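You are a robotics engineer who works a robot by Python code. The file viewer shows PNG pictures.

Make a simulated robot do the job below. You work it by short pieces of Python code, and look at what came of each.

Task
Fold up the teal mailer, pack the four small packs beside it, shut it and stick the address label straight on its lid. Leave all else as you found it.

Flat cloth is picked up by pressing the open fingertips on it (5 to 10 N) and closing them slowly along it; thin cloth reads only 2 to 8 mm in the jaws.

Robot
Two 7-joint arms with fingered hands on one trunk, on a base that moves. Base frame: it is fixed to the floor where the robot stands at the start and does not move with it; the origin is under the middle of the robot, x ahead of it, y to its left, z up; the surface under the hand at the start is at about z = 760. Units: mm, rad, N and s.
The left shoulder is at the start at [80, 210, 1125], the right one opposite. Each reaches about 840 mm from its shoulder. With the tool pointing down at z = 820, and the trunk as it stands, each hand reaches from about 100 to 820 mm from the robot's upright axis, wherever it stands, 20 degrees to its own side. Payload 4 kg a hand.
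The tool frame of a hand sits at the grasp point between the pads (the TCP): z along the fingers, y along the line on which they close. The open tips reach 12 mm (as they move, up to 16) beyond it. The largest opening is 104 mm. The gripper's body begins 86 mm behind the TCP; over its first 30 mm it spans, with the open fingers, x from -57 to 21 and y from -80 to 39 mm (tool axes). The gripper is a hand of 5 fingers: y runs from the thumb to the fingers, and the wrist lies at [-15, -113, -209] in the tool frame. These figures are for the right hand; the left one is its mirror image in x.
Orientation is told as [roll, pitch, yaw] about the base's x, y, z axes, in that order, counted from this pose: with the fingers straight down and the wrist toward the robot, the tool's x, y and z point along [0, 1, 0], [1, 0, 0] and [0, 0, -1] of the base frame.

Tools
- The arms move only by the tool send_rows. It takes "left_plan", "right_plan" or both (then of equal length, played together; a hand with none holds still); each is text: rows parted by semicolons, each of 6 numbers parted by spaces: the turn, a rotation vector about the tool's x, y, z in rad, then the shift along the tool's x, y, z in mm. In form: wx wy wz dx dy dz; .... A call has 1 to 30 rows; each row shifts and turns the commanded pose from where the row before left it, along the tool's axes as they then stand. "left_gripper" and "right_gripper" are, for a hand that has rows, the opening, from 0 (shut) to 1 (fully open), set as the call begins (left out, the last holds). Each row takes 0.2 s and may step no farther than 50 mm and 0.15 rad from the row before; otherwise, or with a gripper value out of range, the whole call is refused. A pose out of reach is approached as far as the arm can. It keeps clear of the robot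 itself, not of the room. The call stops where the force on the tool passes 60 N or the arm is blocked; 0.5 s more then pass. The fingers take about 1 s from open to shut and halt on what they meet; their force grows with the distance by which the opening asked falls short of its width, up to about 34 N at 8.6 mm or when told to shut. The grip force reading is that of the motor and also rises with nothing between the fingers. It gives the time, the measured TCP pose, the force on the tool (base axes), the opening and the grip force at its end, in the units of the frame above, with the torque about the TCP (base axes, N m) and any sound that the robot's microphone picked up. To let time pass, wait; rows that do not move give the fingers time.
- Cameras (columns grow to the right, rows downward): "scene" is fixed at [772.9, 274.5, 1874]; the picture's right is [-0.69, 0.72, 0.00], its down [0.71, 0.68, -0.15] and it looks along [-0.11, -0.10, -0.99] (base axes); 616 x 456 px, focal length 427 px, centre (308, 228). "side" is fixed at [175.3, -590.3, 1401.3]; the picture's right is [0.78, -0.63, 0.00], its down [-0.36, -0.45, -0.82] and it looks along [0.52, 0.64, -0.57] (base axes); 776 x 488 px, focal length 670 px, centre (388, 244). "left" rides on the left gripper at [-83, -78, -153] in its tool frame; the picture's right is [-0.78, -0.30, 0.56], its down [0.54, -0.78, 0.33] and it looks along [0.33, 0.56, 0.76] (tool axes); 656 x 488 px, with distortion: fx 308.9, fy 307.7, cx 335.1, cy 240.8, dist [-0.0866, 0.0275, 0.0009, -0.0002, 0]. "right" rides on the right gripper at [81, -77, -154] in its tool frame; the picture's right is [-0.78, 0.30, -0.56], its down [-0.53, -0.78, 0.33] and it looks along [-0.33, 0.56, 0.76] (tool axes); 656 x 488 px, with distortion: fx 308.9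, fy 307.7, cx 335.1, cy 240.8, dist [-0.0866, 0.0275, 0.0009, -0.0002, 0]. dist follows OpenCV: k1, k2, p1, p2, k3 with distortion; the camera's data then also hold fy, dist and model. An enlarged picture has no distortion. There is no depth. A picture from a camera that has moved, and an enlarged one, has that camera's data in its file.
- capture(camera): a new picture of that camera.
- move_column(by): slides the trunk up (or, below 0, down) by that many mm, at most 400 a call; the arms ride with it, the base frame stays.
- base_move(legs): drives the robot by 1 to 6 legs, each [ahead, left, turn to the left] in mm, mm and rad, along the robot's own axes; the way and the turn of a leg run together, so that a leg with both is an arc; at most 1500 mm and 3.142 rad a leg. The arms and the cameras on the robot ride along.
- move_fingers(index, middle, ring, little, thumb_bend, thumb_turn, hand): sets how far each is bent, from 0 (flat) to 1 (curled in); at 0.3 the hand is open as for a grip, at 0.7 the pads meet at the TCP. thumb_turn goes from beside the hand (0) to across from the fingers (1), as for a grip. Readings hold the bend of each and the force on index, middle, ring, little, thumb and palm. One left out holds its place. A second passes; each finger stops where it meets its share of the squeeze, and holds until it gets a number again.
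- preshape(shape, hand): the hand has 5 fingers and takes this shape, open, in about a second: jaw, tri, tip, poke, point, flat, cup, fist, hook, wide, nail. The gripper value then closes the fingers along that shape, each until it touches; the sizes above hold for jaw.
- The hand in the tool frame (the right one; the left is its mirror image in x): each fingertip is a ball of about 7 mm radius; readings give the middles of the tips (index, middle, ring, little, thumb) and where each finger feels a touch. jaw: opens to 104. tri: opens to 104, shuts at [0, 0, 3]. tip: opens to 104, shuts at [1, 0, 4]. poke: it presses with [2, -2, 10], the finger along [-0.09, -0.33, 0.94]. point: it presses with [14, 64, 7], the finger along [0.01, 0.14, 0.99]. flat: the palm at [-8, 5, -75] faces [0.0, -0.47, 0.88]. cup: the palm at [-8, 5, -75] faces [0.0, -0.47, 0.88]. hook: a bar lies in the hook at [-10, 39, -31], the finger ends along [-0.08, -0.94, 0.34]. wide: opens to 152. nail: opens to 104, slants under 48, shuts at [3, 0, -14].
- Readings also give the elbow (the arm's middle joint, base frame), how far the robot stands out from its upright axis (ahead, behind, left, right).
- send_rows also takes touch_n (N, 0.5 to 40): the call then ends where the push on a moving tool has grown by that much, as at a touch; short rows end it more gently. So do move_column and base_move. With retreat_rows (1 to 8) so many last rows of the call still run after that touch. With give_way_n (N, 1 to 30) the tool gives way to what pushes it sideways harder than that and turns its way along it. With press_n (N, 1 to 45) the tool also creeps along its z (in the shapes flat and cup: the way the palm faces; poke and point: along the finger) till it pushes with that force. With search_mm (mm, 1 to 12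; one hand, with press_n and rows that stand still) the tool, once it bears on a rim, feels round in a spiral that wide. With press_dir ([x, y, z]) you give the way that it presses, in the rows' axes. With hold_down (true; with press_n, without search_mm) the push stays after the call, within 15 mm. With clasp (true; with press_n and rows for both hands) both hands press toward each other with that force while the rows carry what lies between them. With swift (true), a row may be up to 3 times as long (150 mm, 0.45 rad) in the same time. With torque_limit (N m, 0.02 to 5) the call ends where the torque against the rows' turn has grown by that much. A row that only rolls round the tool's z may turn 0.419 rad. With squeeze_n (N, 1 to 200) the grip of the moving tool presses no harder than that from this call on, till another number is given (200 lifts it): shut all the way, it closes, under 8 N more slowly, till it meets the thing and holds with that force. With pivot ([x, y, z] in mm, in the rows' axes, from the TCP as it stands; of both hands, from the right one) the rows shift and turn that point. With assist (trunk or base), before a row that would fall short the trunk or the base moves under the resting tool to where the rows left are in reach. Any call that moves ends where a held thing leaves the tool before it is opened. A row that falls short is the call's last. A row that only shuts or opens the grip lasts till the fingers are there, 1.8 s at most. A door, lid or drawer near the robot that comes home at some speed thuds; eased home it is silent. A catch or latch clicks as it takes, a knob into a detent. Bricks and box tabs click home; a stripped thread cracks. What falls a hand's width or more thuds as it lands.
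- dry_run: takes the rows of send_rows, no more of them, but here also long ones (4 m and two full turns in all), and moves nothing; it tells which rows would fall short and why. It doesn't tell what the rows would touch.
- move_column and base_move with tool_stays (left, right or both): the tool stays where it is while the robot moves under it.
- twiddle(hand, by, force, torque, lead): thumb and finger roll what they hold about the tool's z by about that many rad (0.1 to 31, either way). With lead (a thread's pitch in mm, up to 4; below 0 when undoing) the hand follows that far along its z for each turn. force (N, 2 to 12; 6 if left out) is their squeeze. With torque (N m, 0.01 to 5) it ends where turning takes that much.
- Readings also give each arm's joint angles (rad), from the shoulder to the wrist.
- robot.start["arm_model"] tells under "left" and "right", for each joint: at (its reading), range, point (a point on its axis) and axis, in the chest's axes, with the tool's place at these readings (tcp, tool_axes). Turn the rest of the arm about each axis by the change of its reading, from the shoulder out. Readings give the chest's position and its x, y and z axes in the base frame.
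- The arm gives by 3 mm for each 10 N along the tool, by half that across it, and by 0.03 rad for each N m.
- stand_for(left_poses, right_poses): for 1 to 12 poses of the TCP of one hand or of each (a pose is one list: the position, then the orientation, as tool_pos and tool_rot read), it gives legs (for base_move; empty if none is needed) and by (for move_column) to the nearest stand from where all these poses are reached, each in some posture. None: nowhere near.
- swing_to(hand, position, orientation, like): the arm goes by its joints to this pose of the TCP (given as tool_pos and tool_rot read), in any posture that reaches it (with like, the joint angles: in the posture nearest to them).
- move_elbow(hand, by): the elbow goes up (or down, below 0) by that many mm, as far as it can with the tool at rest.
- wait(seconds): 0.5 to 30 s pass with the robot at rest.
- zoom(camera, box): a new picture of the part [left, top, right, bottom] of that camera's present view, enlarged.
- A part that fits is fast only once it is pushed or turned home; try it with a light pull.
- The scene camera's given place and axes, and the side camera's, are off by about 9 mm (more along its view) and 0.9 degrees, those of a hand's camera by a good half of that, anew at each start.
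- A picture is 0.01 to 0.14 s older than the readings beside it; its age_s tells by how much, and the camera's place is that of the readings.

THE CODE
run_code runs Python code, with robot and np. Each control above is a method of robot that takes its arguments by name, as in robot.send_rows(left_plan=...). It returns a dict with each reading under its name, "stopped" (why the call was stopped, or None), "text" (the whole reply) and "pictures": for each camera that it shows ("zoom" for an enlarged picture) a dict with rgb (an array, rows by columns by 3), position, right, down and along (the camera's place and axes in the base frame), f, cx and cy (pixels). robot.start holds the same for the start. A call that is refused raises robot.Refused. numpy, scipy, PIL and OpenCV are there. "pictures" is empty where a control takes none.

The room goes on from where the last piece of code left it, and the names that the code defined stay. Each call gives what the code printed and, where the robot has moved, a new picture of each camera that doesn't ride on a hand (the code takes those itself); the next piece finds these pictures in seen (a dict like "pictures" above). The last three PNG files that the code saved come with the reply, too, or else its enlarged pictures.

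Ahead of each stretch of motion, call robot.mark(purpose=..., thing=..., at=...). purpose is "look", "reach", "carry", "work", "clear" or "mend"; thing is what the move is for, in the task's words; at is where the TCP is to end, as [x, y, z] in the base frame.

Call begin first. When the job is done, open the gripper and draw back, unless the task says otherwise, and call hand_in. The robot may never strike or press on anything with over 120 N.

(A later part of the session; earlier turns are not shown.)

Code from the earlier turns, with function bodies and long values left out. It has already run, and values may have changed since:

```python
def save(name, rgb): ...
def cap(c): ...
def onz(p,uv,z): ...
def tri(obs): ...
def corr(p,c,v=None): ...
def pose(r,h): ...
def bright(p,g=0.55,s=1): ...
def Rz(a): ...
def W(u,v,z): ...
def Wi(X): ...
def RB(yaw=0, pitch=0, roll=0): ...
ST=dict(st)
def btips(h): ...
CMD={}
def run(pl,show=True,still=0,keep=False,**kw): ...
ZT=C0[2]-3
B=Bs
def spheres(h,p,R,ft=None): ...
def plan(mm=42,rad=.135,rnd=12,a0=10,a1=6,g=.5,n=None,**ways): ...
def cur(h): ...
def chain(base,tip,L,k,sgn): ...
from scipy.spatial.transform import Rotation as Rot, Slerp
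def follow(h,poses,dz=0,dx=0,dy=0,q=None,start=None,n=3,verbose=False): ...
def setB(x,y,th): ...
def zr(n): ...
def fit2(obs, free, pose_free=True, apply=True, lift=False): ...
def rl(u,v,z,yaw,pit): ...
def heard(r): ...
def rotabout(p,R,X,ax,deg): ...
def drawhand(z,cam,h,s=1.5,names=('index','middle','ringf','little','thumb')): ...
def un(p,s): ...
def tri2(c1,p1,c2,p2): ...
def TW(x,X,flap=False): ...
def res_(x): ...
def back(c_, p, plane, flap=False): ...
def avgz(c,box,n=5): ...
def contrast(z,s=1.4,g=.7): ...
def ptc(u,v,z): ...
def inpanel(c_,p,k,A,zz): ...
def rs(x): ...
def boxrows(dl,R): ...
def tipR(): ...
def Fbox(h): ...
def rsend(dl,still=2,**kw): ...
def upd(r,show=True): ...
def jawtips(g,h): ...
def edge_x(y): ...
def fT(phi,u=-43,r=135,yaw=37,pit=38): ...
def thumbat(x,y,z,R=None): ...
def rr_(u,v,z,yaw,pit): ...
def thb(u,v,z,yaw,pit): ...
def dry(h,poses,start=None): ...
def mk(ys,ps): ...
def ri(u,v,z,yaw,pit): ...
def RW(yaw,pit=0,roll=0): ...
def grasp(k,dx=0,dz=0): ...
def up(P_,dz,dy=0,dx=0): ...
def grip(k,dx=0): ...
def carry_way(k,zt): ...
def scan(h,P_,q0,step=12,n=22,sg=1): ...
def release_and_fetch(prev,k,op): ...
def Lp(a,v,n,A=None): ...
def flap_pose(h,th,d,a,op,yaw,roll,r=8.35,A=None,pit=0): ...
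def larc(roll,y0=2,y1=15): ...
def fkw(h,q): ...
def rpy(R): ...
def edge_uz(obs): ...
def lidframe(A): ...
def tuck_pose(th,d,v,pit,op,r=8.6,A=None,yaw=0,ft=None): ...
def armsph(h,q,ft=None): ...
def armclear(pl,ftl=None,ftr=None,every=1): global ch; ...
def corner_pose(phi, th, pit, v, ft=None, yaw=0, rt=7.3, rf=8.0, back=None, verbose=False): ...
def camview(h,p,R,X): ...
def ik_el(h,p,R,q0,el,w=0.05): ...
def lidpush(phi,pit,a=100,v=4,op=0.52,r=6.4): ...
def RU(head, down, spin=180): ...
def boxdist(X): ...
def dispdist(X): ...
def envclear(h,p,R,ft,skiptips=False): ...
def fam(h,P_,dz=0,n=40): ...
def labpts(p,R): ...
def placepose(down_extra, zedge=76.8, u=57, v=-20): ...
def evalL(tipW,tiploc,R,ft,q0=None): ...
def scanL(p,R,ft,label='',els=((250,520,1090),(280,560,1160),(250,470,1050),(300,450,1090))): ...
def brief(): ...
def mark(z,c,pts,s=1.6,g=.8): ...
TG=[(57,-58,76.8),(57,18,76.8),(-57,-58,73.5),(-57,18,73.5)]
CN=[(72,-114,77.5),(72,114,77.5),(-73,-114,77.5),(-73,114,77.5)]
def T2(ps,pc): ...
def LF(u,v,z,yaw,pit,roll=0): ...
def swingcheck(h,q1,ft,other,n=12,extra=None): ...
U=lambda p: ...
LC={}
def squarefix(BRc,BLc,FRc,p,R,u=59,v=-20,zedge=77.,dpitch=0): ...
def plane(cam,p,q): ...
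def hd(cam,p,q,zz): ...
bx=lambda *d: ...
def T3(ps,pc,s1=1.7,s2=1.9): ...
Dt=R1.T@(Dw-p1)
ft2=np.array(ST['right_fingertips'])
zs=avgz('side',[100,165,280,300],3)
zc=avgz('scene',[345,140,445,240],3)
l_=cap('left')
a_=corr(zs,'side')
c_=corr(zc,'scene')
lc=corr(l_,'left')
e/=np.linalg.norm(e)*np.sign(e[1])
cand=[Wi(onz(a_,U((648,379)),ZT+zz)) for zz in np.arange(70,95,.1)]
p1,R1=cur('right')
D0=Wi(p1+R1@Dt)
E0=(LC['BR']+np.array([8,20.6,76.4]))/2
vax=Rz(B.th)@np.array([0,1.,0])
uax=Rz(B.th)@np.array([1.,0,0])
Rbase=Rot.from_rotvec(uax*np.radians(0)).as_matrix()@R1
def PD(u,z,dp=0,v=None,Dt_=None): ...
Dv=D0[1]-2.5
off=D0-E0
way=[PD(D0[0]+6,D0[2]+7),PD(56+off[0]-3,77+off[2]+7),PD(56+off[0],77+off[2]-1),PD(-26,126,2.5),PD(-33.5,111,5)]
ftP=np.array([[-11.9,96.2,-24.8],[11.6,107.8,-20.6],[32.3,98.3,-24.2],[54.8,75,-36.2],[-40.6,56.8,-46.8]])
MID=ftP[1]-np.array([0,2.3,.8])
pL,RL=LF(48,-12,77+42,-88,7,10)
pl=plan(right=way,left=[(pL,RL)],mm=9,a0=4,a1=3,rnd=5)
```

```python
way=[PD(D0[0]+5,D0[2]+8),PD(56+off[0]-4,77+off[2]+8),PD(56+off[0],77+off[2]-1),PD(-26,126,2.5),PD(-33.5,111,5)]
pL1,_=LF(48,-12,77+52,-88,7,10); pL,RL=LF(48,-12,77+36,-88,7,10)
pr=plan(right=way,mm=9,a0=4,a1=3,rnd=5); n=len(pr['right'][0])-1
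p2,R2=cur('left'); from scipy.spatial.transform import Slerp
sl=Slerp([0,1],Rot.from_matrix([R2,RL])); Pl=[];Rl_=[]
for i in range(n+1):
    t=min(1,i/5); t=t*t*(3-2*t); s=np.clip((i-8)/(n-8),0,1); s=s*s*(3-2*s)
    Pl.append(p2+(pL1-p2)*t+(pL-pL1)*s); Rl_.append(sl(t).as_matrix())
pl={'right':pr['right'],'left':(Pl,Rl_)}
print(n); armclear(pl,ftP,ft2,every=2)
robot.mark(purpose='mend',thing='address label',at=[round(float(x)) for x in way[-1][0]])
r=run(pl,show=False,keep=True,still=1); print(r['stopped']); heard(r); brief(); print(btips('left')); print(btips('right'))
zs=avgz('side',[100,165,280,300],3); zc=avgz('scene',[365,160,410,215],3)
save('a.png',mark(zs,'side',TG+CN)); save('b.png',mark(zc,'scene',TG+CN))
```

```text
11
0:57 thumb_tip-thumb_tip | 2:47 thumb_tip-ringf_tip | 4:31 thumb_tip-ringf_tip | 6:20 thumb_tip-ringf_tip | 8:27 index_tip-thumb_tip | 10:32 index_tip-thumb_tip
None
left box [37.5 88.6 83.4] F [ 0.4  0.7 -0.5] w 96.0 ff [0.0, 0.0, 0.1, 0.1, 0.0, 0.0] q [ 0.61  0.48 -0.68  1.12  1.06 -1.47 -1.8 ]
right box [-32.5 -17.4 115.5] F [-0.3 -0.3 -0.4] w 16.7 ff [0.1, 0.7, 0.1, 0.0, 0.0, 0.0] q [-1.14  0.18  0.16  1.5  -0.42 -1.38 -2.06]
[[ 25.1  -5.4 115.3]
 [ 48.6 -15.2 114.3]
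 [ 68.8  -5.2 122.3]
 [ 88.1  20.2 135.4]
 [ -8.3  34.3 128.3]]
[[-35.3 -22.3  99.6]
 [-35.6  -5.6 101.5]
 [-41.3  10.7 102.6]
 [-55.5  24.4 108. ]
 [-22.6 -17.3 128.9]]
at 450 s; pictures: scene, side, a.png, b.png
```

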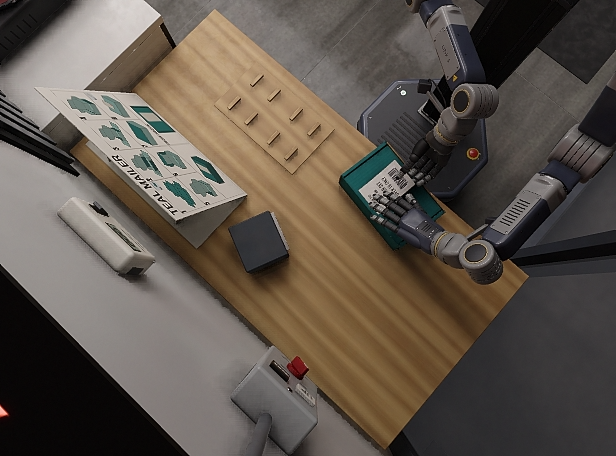

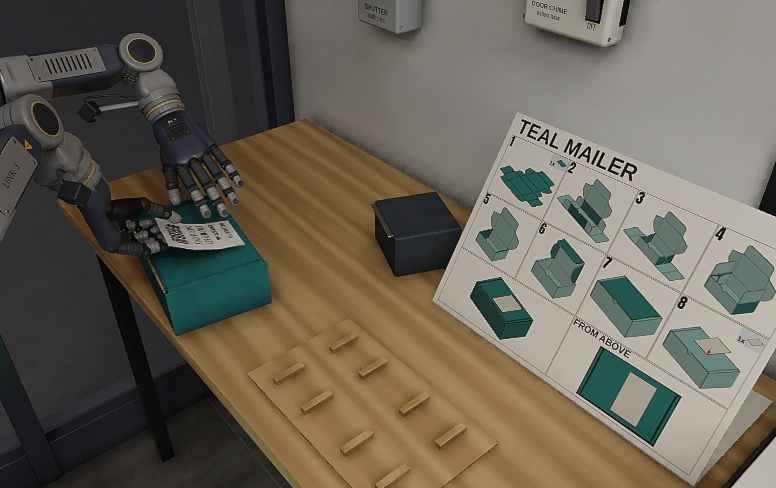

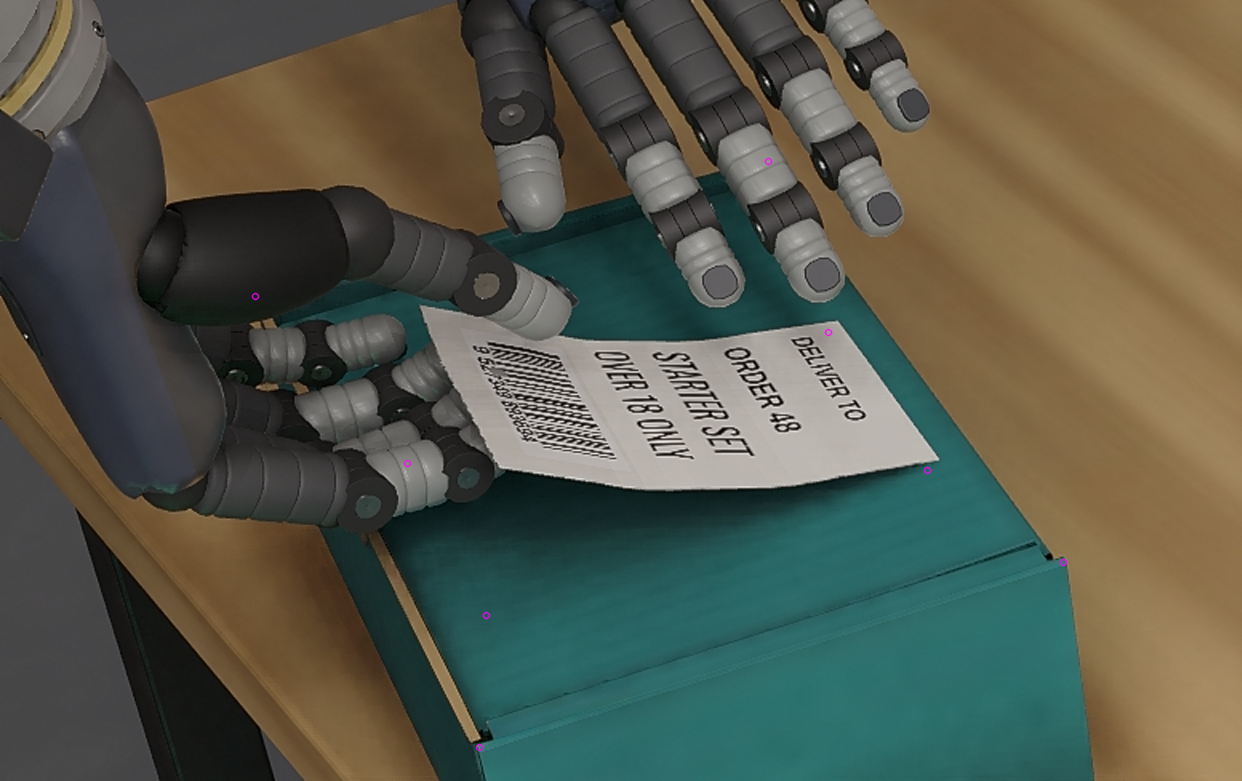

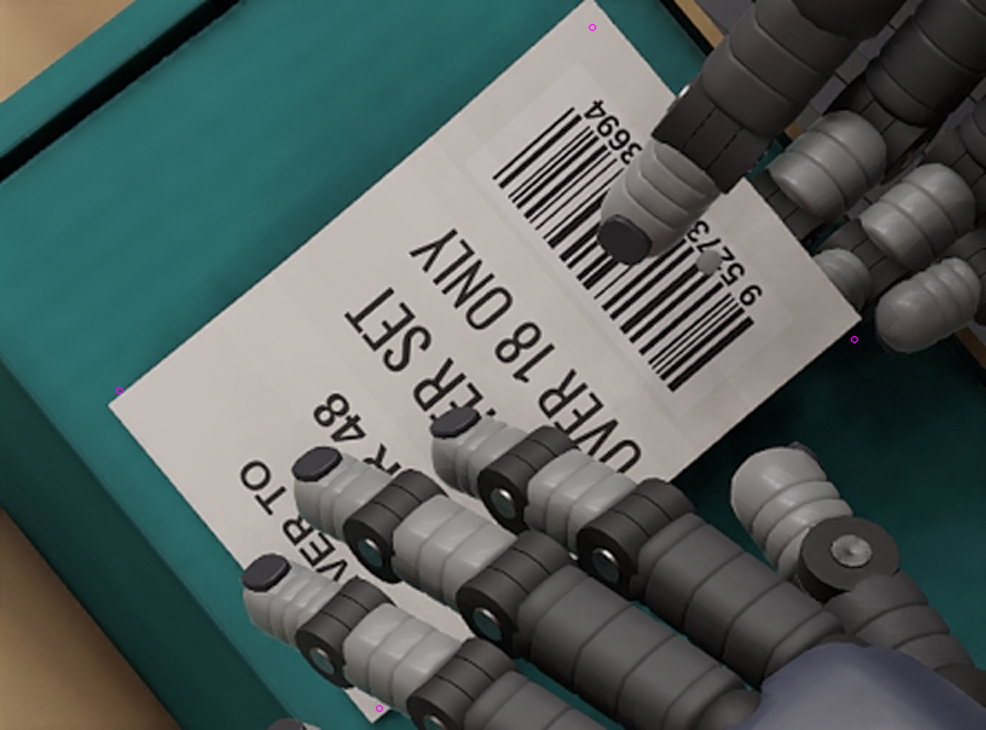

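```python
a_=corr(zs,'side'); cz=corr(zc,'scene')
for k,obs in (('BR',[(a_,U((938,461))),(cz,U((107,405)))]),('BL',[(a_,U((838,321))),(cz,U((374,724)))]),('FL',[(a_,U((420,305))),(cz,U((862,320)))])):
    X,res=tri(obs); LC[k]=Wi(X); print(k,LC[k].round(1),res)
pA,RA=LF(49,-15,77-4,-88,7,10)
robot.mark(purpose='work',thing='address label',at=[round(float(x)) for x in pA])
pl=plan(left=[(pA,RA)],mm=9,a0=6,a1=2.5)
r=run(pl,show=False); print(len(pl['left'][0])-1,r['stopped']); brief()
pd=[float(x) for x in RA.T@np.array([0,0,-1.])]
r=robot.send_rows(left_plan=zr(6),press_n=13,press_dir=pd,hold_down=True); CMD.pop('left',None); upd(r,False)
print(r['stopped']); heard(r); brief(); print(btips('left')); print(btips('right'))
zs=avgz('side',[100,165,280,300],3); zc=avgz('scene',[365,160,410,215],3)
save('a.png',mark(zs,'side',TG+CN)); save('b.png',mark(zc,'scene',TG+CN))
```

```text
BR [ 60.7 -56.9  77.8] [array([0.3, 0. ]), array([ 0.4, -0.1])]
BL [60.2 19.6 78.4] [array([-0.6, -0.1]), array([-0.9,  0.3])]
FL [-45.   18.2 118. ] [array([-0.4, -0.1]), array([-0.6,  0.2])]
6 None
left box [37.7 87.3 45.6] F [-0.   1.6  5.3] w 0.1 ff [2.1, 3.6, 0.0, 0.0, 0.1, 0.0] q [ 0.58  0.48 -0.67  0.97  1.09 -1.39 -1.91]
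right box [-33.7 -17.8 116.5] F [-0.3  0.1 -0.2] w 16.6 ff [0.1, 0.0, 0.1, 0.0, 0.0, 0.1] q [-1.14  0.18  0.16  1.5  -0.42 -1.38 -2.06]
None
left box [38.6 85.  43.8] F [-0.9  1.  10.2] w 0.1 ff [4.5, 7.5, 0.0, 0.1, 0.1, 0.1] q [ 0.57  0.49 -0.66  0.94  1.12 -1.39 -1.94]
right box [-33.7 -18.1 116.8] F [ 0.1 -0.1  0. ] w 16.6 ff [0.0, 0.0, 0.0, 0.0, 0.0, 0.0] q [-1.14  0.18  0.16  1.5  -0.42 -1.38 -2.06]
[[ 24.9  -7.9  81.2]
 [ 48.8 -18.6  82.8]
 [ 69.3  -7.2  86.7]
 [ 88.6  18.7  99. ]
 [ -7.7  32.7  90.5]]
[[-36.5 -23.  100.8]
 [-36.8  -6.2 102.7]
 [-42.5  10.  103.8]
 [-56.6  23.7 109.2]
 [-23.8 -18.  130.1]]
at 453 s; pictures: scene, side, a.png, b.png
```

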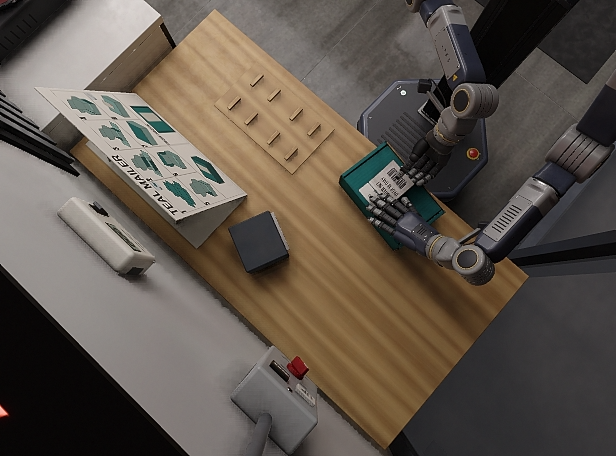

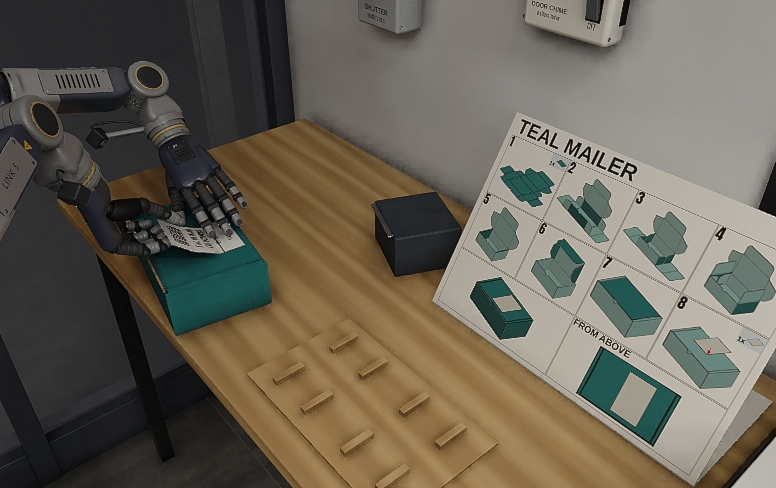

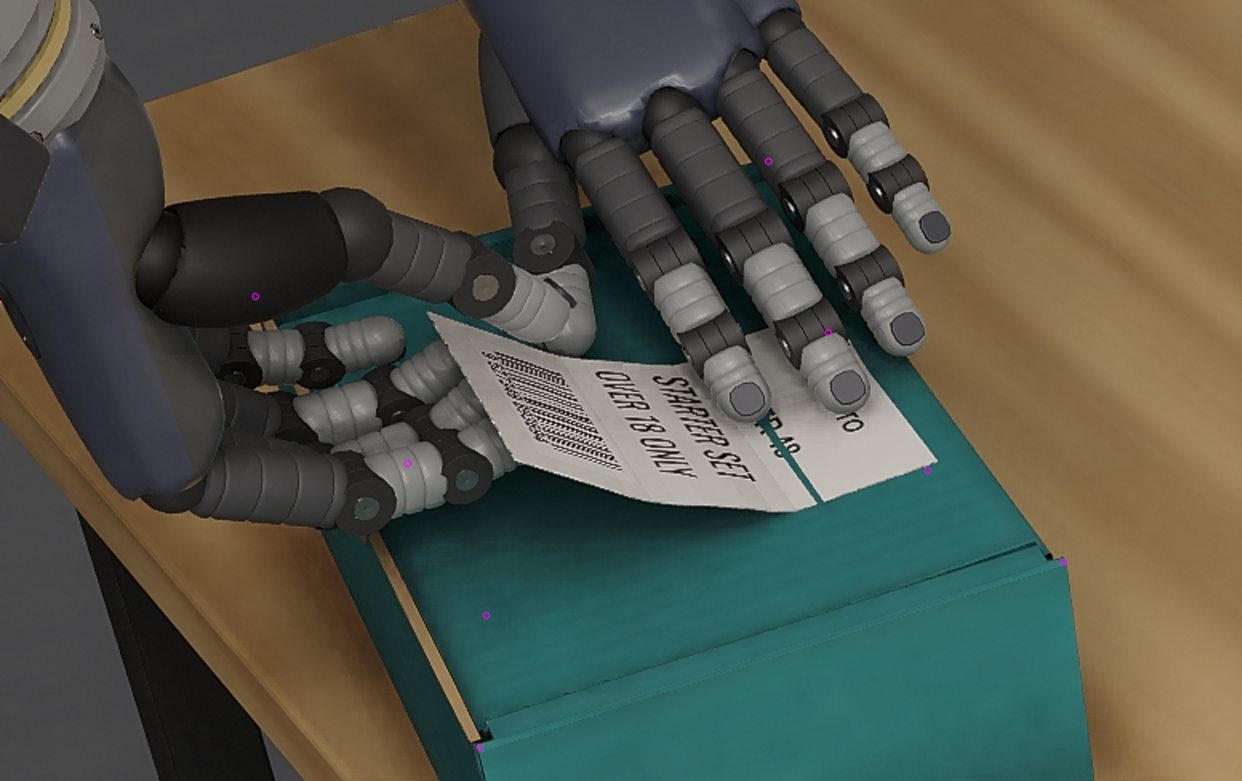

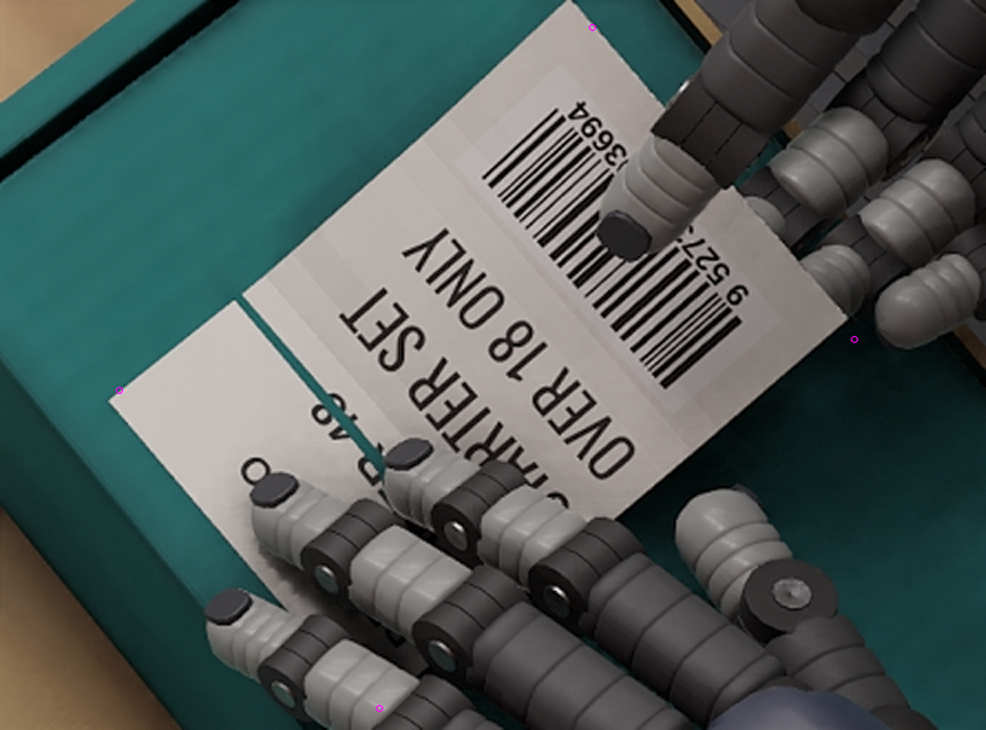

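```python
p1,R1=cur('right')
way=[p1+bx(*d) for d in ((0,0,0),(-4,0,0),(-9,0,.5),(-14,0,1),(-19,0,1.5),(-24,0,2.5),(-29,0,3.5),(-34,0,5),(-39,0,7))]
pl={'right':(way,[R1]*len(way))}
print([envclear('right',p,R1,ft2)['box'][0] for p in way])
robot.mark(purpose='clear',thing='address label',at=[round(float(x)) for x in way[-1]])
r=run(pl,show=False,keep=True,touch_n=2.5); print(r['stopped']); heard(r); brief(); print(btips('left')); print(btips('right'))
zs=avgz('side',[100,165,280,300],3); zc=avgz('scene',[355,145,425,215],3)
save('a.png',mark(zs,'side',TG+CN)); save('b.png',mark(zc,'scene',TG+CN))
```

```text
[6, 6, 6, 7, 7, 9, 12, 15, 18]
None
left box [38.5 83.5 45. ] F [-0.7 -2.7 12.7] w 96.0 ff [6.0, 7.4, 0.1, 0.0, 0.0, 0.0] q [ 0.57  0.49 -0.65  0.94  1.12 -1.39 -1.94]
right box [-72.1 -16.5 123.4] F [-0.1 -0.1  0.2] w 16.6 ff [0.0, 0.0, 0.0, 0.0, 0.0, 0.0] q [-1.21  0.15  0.1   1.56 -0.44 -1.45 -1.96]
[[ 25.8  -9.2  80.6]
 [ 49.3 -17.9  81.9]
 [ 69.3  -8.5  88.4]
 [ 88.5  17.5 100.5]
 [ -7.8  31.5  92.1]]
[[-74.9 -21.3 107.5]
 [-75.2  -4.6 109.4]
 [-80.8  11.7 110.5]
 [-95.   25.4 115.9]
 [-62.3 -16.4 136.8]]
at 456 s; pictures: scene, side, a.png, b.png
```

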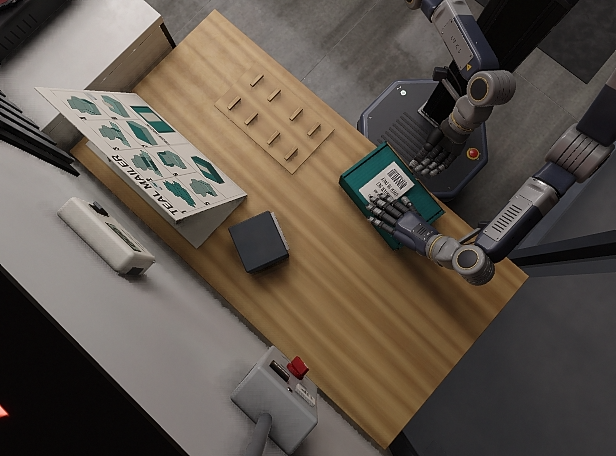

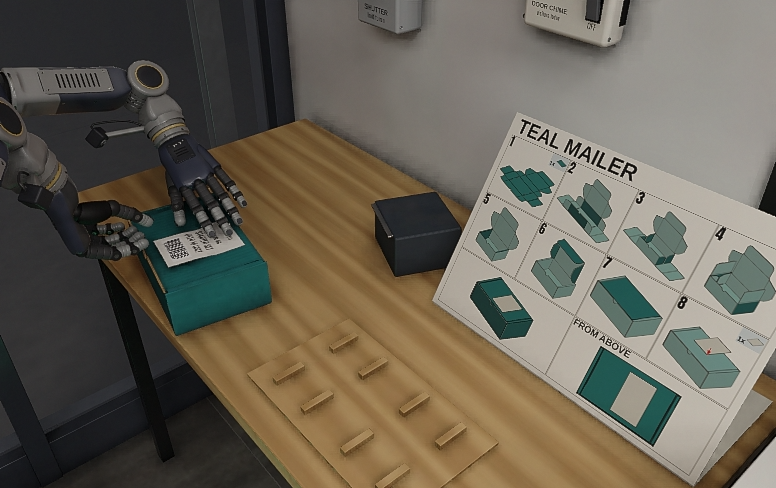

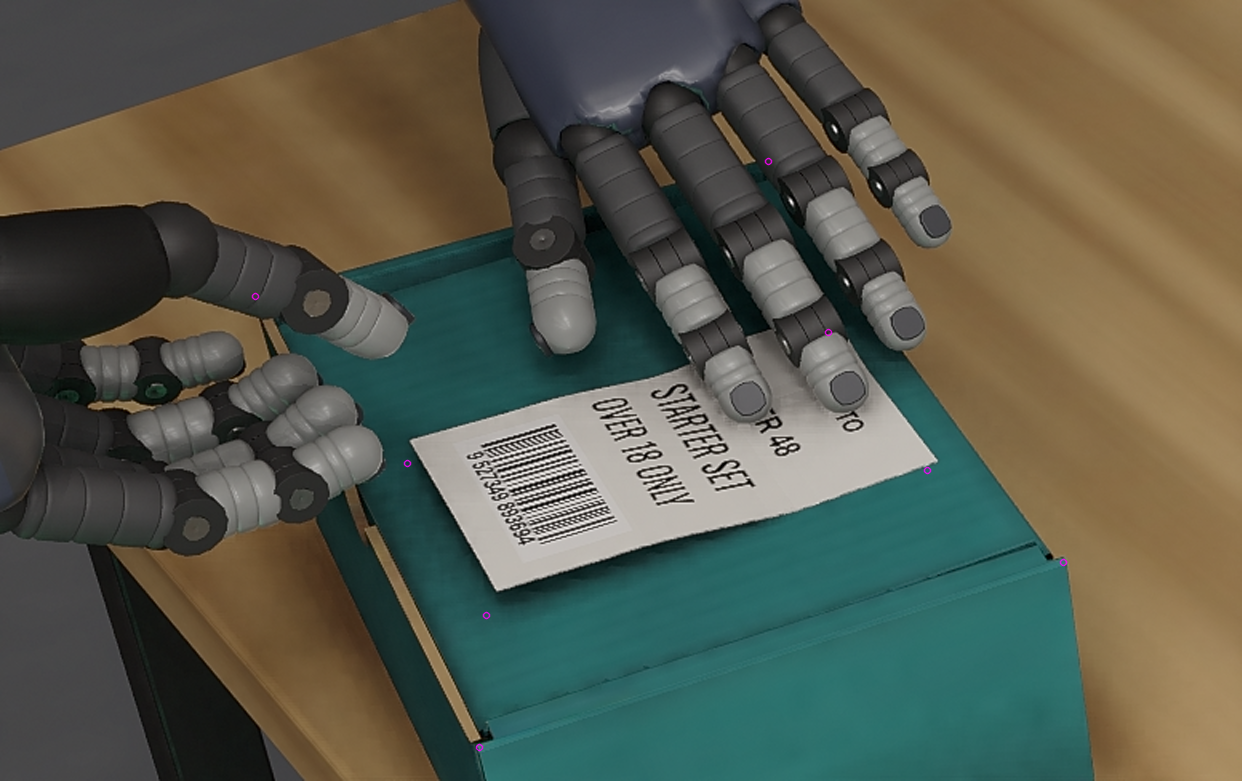

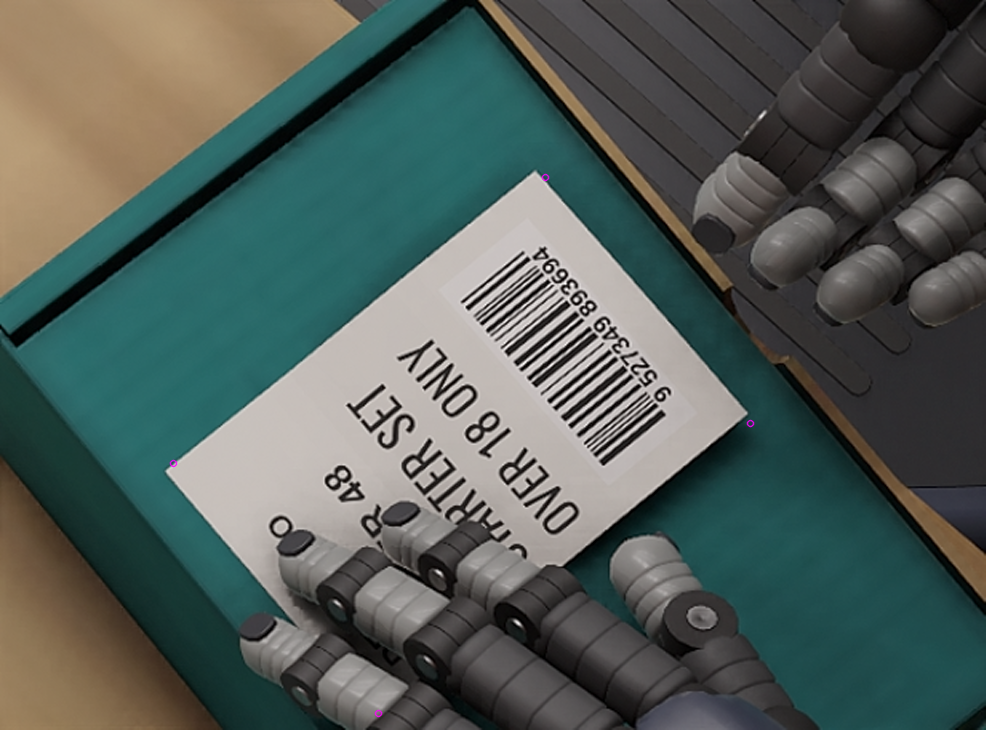

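```python
def zl(u): return 75.0+u*(4/136)
p1,R1=cur('right')
def Rz_(d): return Rot.from_euler('z',np.radians(d)).as_matrix()
wayR=[(p1+bx(-8,-20,25),R1),(W(-70,-170,175),Rz_(-5)@R1)]
print(follow('right',wayR,verbose=True)[0]); print(dry('right',wayR))
p2,R2=cur('left'); print('left cmd tip',Wi(p2+R2@MID).round(1),'meas',Wi(pose(ST,'left')[0]+pose(ST,'left')[1]@MID).round(1))
d2=LF(14,-15,zl(14)-2,-88,5,9); d3=LF(-24,-15,zl(-24)-2,-88,5,9)
wayL=[(p2+bx(0,0,17),R2),(LF(14,-15,zl(14)+12,-88,5,9)),d2]
pl=plan(right=wayR,left=wayL,mm=22,a0=8,a1=4,rnd=7)
print(len(pl['left'][0])-1,[tuple(Wi(p+R@MID)[[0,2]].round()) for p,R in zip(*pl['left'])]); armclear(pl,ftP,jawtips(.6,'right'),every=2)
print([envclear('right',p,R,jawtips(.6,'right'))['box'][0] for p,R in zip(*pl['right'])])
print(follow('left',[d2,d3],verbose=True)[0]); print(Wi(d3[0]+ftP@d3[1].T).round(1))
X,rr,N=spheres('left',*d3,ftP); d=boxdist(X)-rr; print({N[i]:round(d[i]) for i in np.argsort(-d) if d[i]<15})
```

```text
(0, 243, 6, np.float64(0.47)) [-1.16  0.1   0.05  1.69 -0.42 -1.54 -2.  ] [ 111.  -29. 1013.] [ 239.  229. 1101.]
(0, 189, 6, np.float64(0.46)) [-1.04 -0.24  0.14  2.08 -0.35 -1.54 -2.11] [  59. -117. 1026.] [ 231.  109. 1128.]
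[(0, 243, 6, np.float64(0.47)), (0, 189, 6, np.float64(0.46))]
every row is in reach
right fingertips at the last pose, as now bent (base frame): [[365.0, 83.0, 918.0], [368.0, 99.0, 921.0], [366.0, 117.0, 923.0], [356.0, 133.0, 927.0], [378.0, 85.0, 948.0]]
left cmd tip [ 50.4 -18.3  75.8] meas [ 49.6 -17.2  83.2]
10 [(np.float64(50.0), np.float64(76.0)), (np.float64(50.0), np.float64(81.0)), (np.float64(49.0), np.float64(88.0)), (np.float64(41.0), np.float64(93.0)), (np.float64(32.0), np.float64(94.0)), (np.float64(24.0), np.float64(94.0)), (np.float64(18.0), np.float64(93.0)), (np.float64(15.0), np.float64(89.0)), (np.float64(14.0), np.float64(86.0)), (np.float64(14.0), np.float64(83.0)), (np.float64(14.0), np.float64(80.0))]
0:69 thumb_tip-middle_tip | 2:83 thumb_tip-ringf_tip | 4:94 thumb_tip-ringf_tip | 6:113 index_tip-ringf_tip | 8:138 index_tip-ringf_tip | 10:151 index_tip-little_tip
[5, 14, 28, 33, 37, 41, 45, 51, 55, 59, 61]
(0, 466, 6, np.float64(0.56)) [ 0.7   0.39 -0.73  1.13  1.01 -1.45 -1.88] [ 175.  455. 1031.] [ 475.  464. 1007.]
(0, 469, 6, np.float64(0.49)) [ 0.84  0.26 -0.76  1.27  0.93 -1.52 -1.91] [ 139.  436. 1020.] [ 437.  469. 1006.]
[(0, 466, 6, np.float64(0.56)), (0, 469, 6, np.float64(0.49))]
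[[-48.1  -6.6  78.2]
 [-23.8 -17.4  78.7]
 [ -4.3  -6.6  84.6]
 [ 15.2  18.6  97.9]
 [-81.2  33.   91.9]]
{'index': -5, 'thumb': 9, 'middle': -3, 'little_tip': 12, 'ringf': 2, 'thumb_tip': 7, 'ringf_tip': -2, 'middle_tip': -8, 'index_tip': -8}
at 456 s; pictures: scene, side
```

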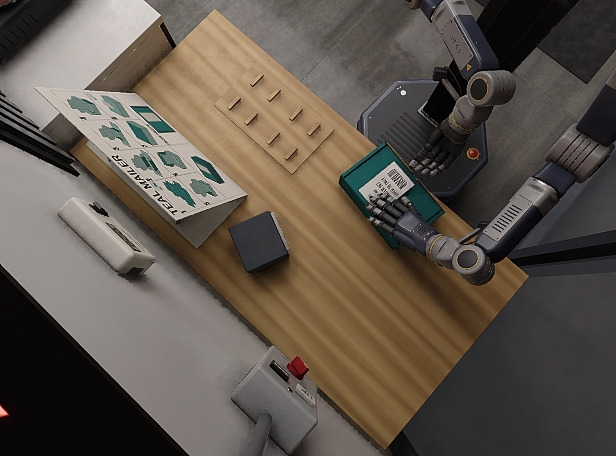

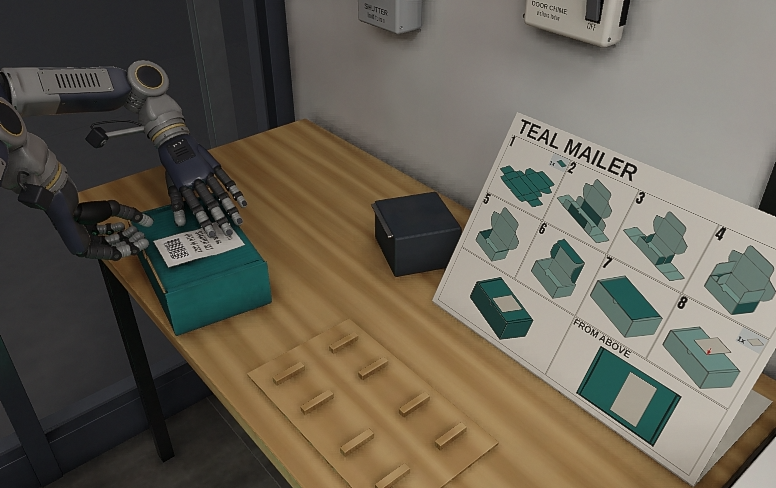

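```python
d2=LF(14,-15,zl(14)-4,-88,5,9)
wayL=[(p2+bx(0,0,19),R2),(LF(14,-15,zl(14)+13,-88,5,9)),d2]
pl=plan(right=wayR,left=wayL,mm=24,a0=8,a1=4,rnd=7)
robot.mark(purpose='work',thing='address label',at=[round(float(x)) for x in d2[0]])
r=run(pl,show=False,right_gripper=.5); print(r['stopped']); heard(r); brief(); print(btips('left'))
if not r['stopped']:
    pd=[float(x) for x in d2[1].T@np.array([0,0,-1.])]
    r=robot.send_rows(left_plan=zr(7),press_n=13,press_dir=pd); CMD.pop('left',None); upd(r,False)
    print(r['stopped']); heard(r); brief(); print(btips('left'))
zs=avgz('side',[100,165,280,300],3); zc=avgz('scene',[355,145,425,215],3)
save('a.png',mark(zs,'side',TG+CN)); save('b.png',mark(zc,'scene',TG+CN))
```

```text
None
left box [ 3.1 90.2 46.8] F [2.  3.  8.6] w 0.0 ff [3.6, 4.3, 0.1, 0.0, 0.0, 0.1] q [ 0.69  0.37 -0.67  1.13  1.   -1.46 -1.9 ]
right box [ -71.1 -169.5  175.4] F [-0.2  0.4  0. ] w 51.1 ff [0.1, 0.0, 0.0, 0.1, 0.0, 0.0] q [-1.19 -0.27  0.24  2.1  -0.34 -1.54 -2.05]
[[ -9.3  -5.7  80.5]
 [ 14.7 -14.5  81. ]
 [ 35.   -3.3  85.7]
 [ 54.3  22.2  98.7]
 [-42.3  35.8  92. ]]
None
left box [ 3.3 89.4 46. ] F [ 1.1  1.8 11.9] w 0.0 ff [5.4, 8.4, 0.0, 0.0, 0.0, 0.1] q [ 0.68  0.37 -0.67  1.11  1.02 -1.46 -1.92]
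right box [ -71.4 -169.8  175.3] F [-0.1  0.1  0.1] w 51.1 ff [0.0, 0.0, 0.1, 0.0, 0.1, 0.0] q [-1.19 -0.27  0.24  2.09 -0.34 -1.54 -2.05]
[[ -8.7  -4.4  80.5]
 [ 15.2 -13.6  82.2]
 [ 35.   -3.4  87.1]
 [ 54.3  22.4  99.6]
 [-42.2  36.   92.4]]
at 461 s; pictures: scene, side, a.png, b.png
```

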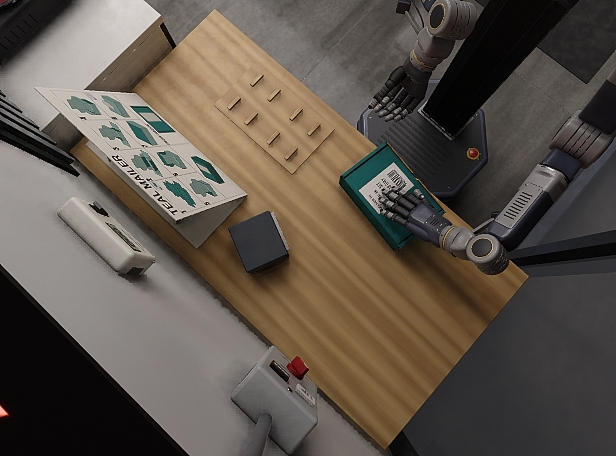

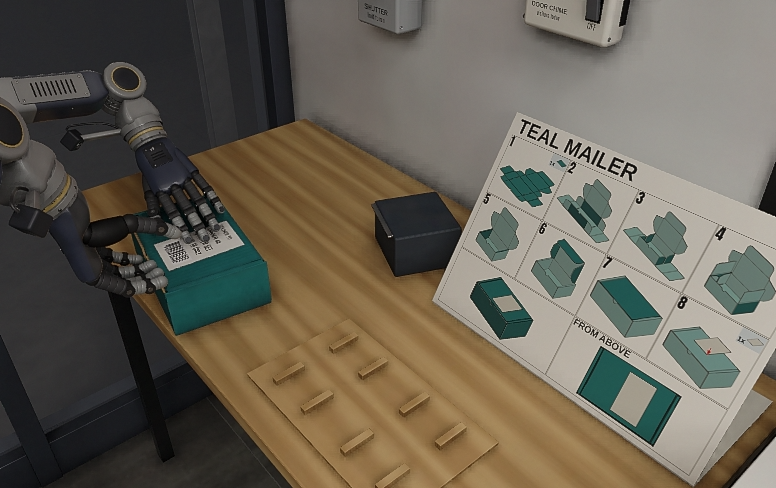

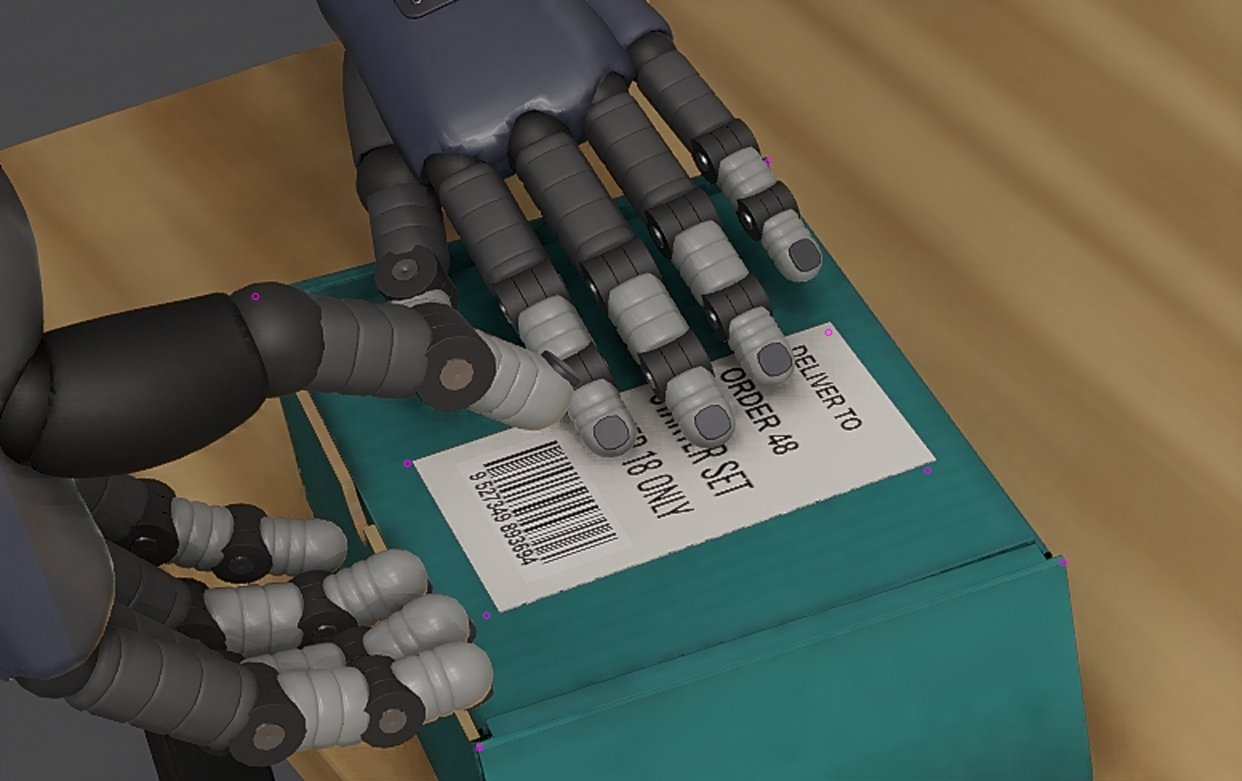

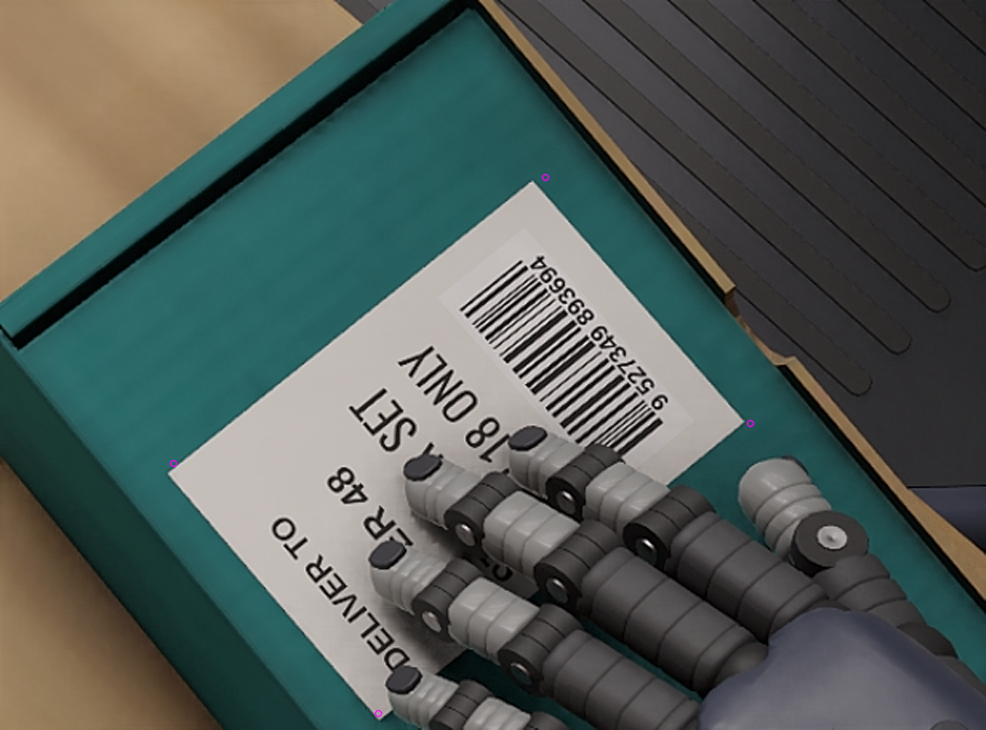

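```python
p2,R2=cur('left'); print('cmd tip',Wi(p2+R2@MID).round(1))
d3=LF(-24,-19,zl(-24)-3,-88,5,9)
wayL=[(p2+bx(0,0,19),R2),(LF(-24,-19,zl(-24)+14,-88,5,9)),d3]
pl=plan(left=wayL,mm=24,a0=8,a1=4,rnd=7)
robot.mark(purpose='work',thing='address label',at=[round(float(x)) for x in d3[0]])
r=run(pl,show=False); print(r['stopped']); heard(r); brief(); print(btips('left'))
if not r['stopped']:
    pd=[float(x) for x in d3[1].T@np.array([0,0,-1.])]
    r=robot.send_rows(left_plan=zr(7),press_n=12,press_dir=pd); CMD.pop('left',None); upd(r,False)
    print(r['stopped']); heard(r); brief(); print(btips('left'))
zs=avgz('side',[100,165,280,300],3); zc=avgz('scene',[355,145,425,215],3)
save('a.png',mark(zs,'side',TG+CN)); save('b.png',mark(zc,'scene',TG+CN))
```

```text
cmd tip [ 15.2 -13.8  73.6]
None
left box [-37.5  87.4  47.1] F [0.4 3.1 5.5] w 96.2 ff [1.2, 4.6, 0.0, 0.0, 0.1, 0.0] q [ 0.79  0.23 -0.67  1.28  0.9  -1.54 -1.92]
right box [ -71.3 -169.9  175.3] F [ 0.2 -0.5 -0.7] w 51.1 ff [0.1, 0.0, 0.0, 0.0, 0.0, 0.0] q [-1.19 -0.27  0.24  2.1  -0.34 -1.54 -2.05]
[[-48.9  -6.2  79.8]
 [-24.6 -16.   80.4]
 [ -5.3  -6.2  85.8]
 [ 14.1  19.4  98.6]
 [-82.4  33.1  92.9]]
None
left box [-36.6  85.7  43.9] F [1.2 2.  9.9] w 96.2 ff [0.1, 9.3, 0.1, 0.0, 0.0, 0.1] q [ 0.79  0.23 -0.66  1.26  0.91 -1.54 -1.94]
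right box [ -72.2 -169.3  174.5] F [ 0.2  0.2 -0. ] w 51.1 ff [0.0, 0.1, 0.0, 0.0, 0.1, 0.1] q [-1.19 -0.27  0.24  2.1  -0.34 -1.54 -2.05]
[[-49.7  -8.2  81.8]
 [-24.5 -18.8  79.1]
 [ -4.3  -7.4  83.7]
 [ 15.1  18.4  96.2]
 [-81.5  31.9  90.4]]
at 464 s; pictures: scene, side, a.png, b.png
```

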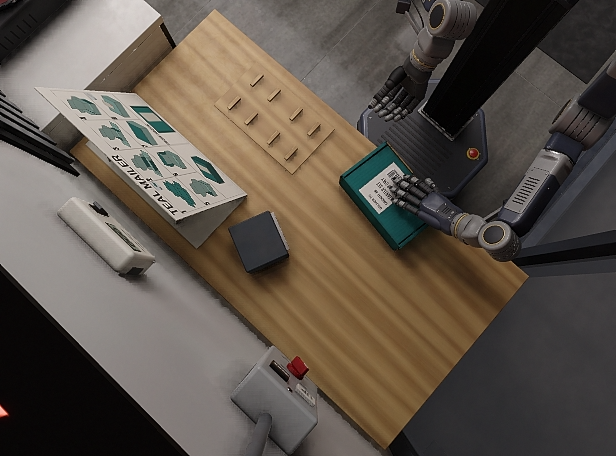

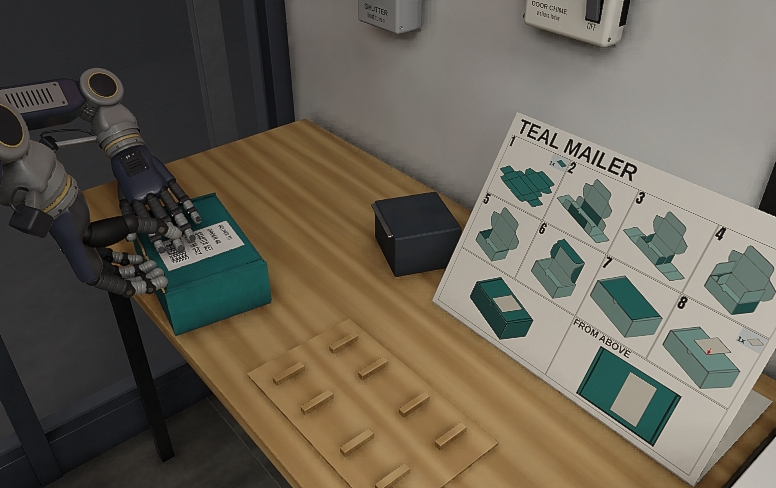

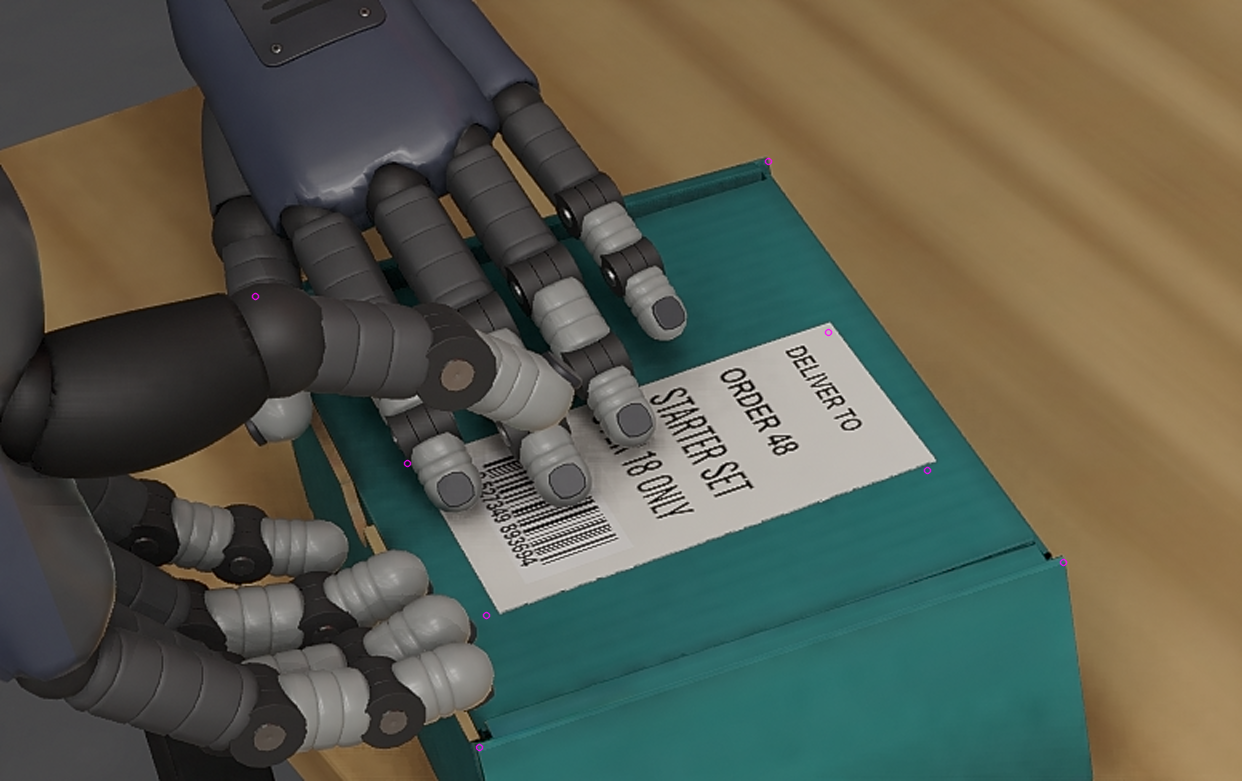

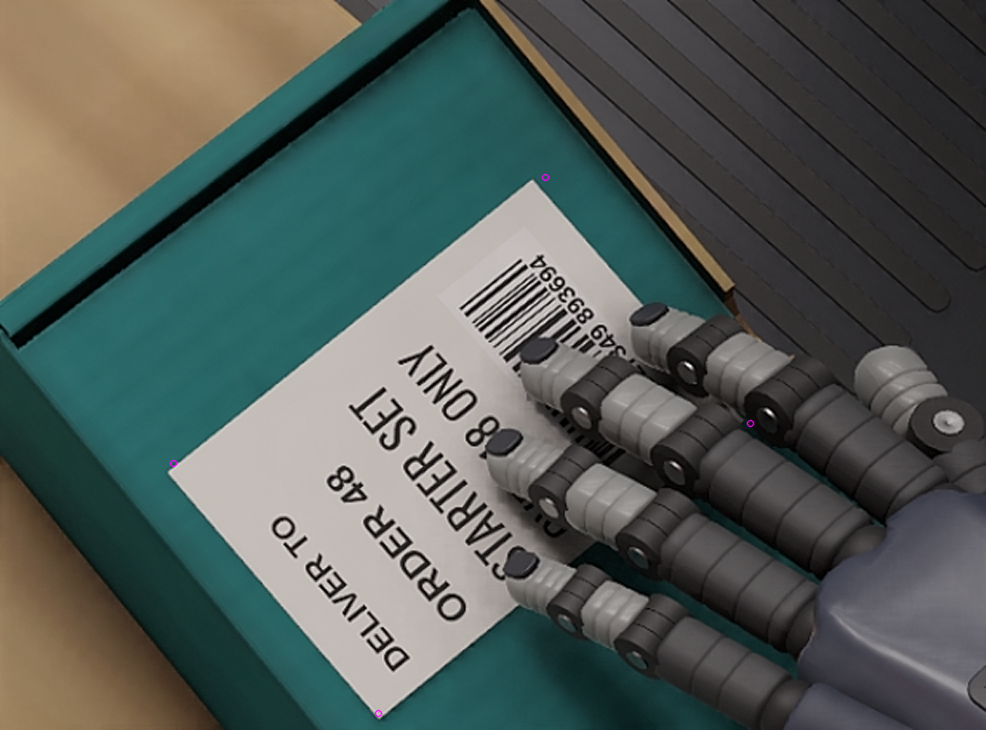

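```python
p2,R2=cur('left'); pm,Rm=pose(ST,'left'); piv=pm+Rm@MID
Q=RB(-88,1,16)@RB(-88,5,9).T
pe=piv+Q@(p2-piv); Re=Q@R2
ftN=np.array(ST['left_fingertips']); pme=piv+Q@(pm-piv); Rme=Q@Rm
print(Wi(pme+ftN@Rme.T).round(1)); X,rr,N=spheres('left',pme,Rme,ftN); d=boxdist(X)-rr; print({N[i]:round(d[i]) for i in np.argsort(-d) if d[i]<15}); print(follow('left',[(pe,Re)])[0])
sl=Slerp([0,1],Rot.from_matrix([np.eye(3),Q])); Ps=[];Rs=[]
for t in (0,.2,.5,.8,1):
    Qt=sl(t).as_matrix(); Ps.append(piv+Qt@(p2-piv)); Rs.append(Qt@R2)
robot.mark(purpose='work',thing='address label',at=[round(float(x)) for x in pe])
pd=[float(x) for x in Rs[2].T@np.array([0,0,-1.])]
r=run({'left':(Ps,Rs)},show=False,still=4,press_n=11,press_dir=pd); print(r['stopped']); heard(r); brief(); print(btips('left'))
zs=avgz('side',[100,165,280,300],3); save('a.png',mark(zs,'side',TG+CN))
```

```text
[[-50.   -8.5  79.2]
 [-24.5 -18.9  78.9]
 [ -5.1  -7.7  86.6]
 [ 12.3  17.  103.2]
 [-83.   30.8  86.9]]
{'thumb': 6, 'index': -3, 'ringf': 4, 'middle': -3, 'thumb_tip': 4, 'ringf_tip': 0, 'index_tip': -7, 'middle_tip': -7}
[(0, 467, 6, np.float64(0.55))]
None
left box [-34.2  85.4  52. ] F [-1.   0.2 13.8] w 96.2 ff [3.5, 10.2, 0.0, 0.0, 0.0, 0.0] q [ 0.84  0.13 -0.66  1.39  0.83 -1.49 -2.02]
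right box [ -72.8 -170.   174.9] F [0.2 0.  0.1] w 51.1 ff [0.0, 0.0, 0.1, 0.0, 0.0, 0.0] q [-1.19 -0.27  0.24  2.1  -0.34 -1.54 -2.05]
[[-49.2 -11.9  78.7]
 [-25.5 -19.4  78.7]
 [ -6.2 -10.1  89.4]
 [ 11.3  14.7 105.8]
 [-84.   28.7  89. ]]
at 467 s; pictures: scene, side, a.png
```

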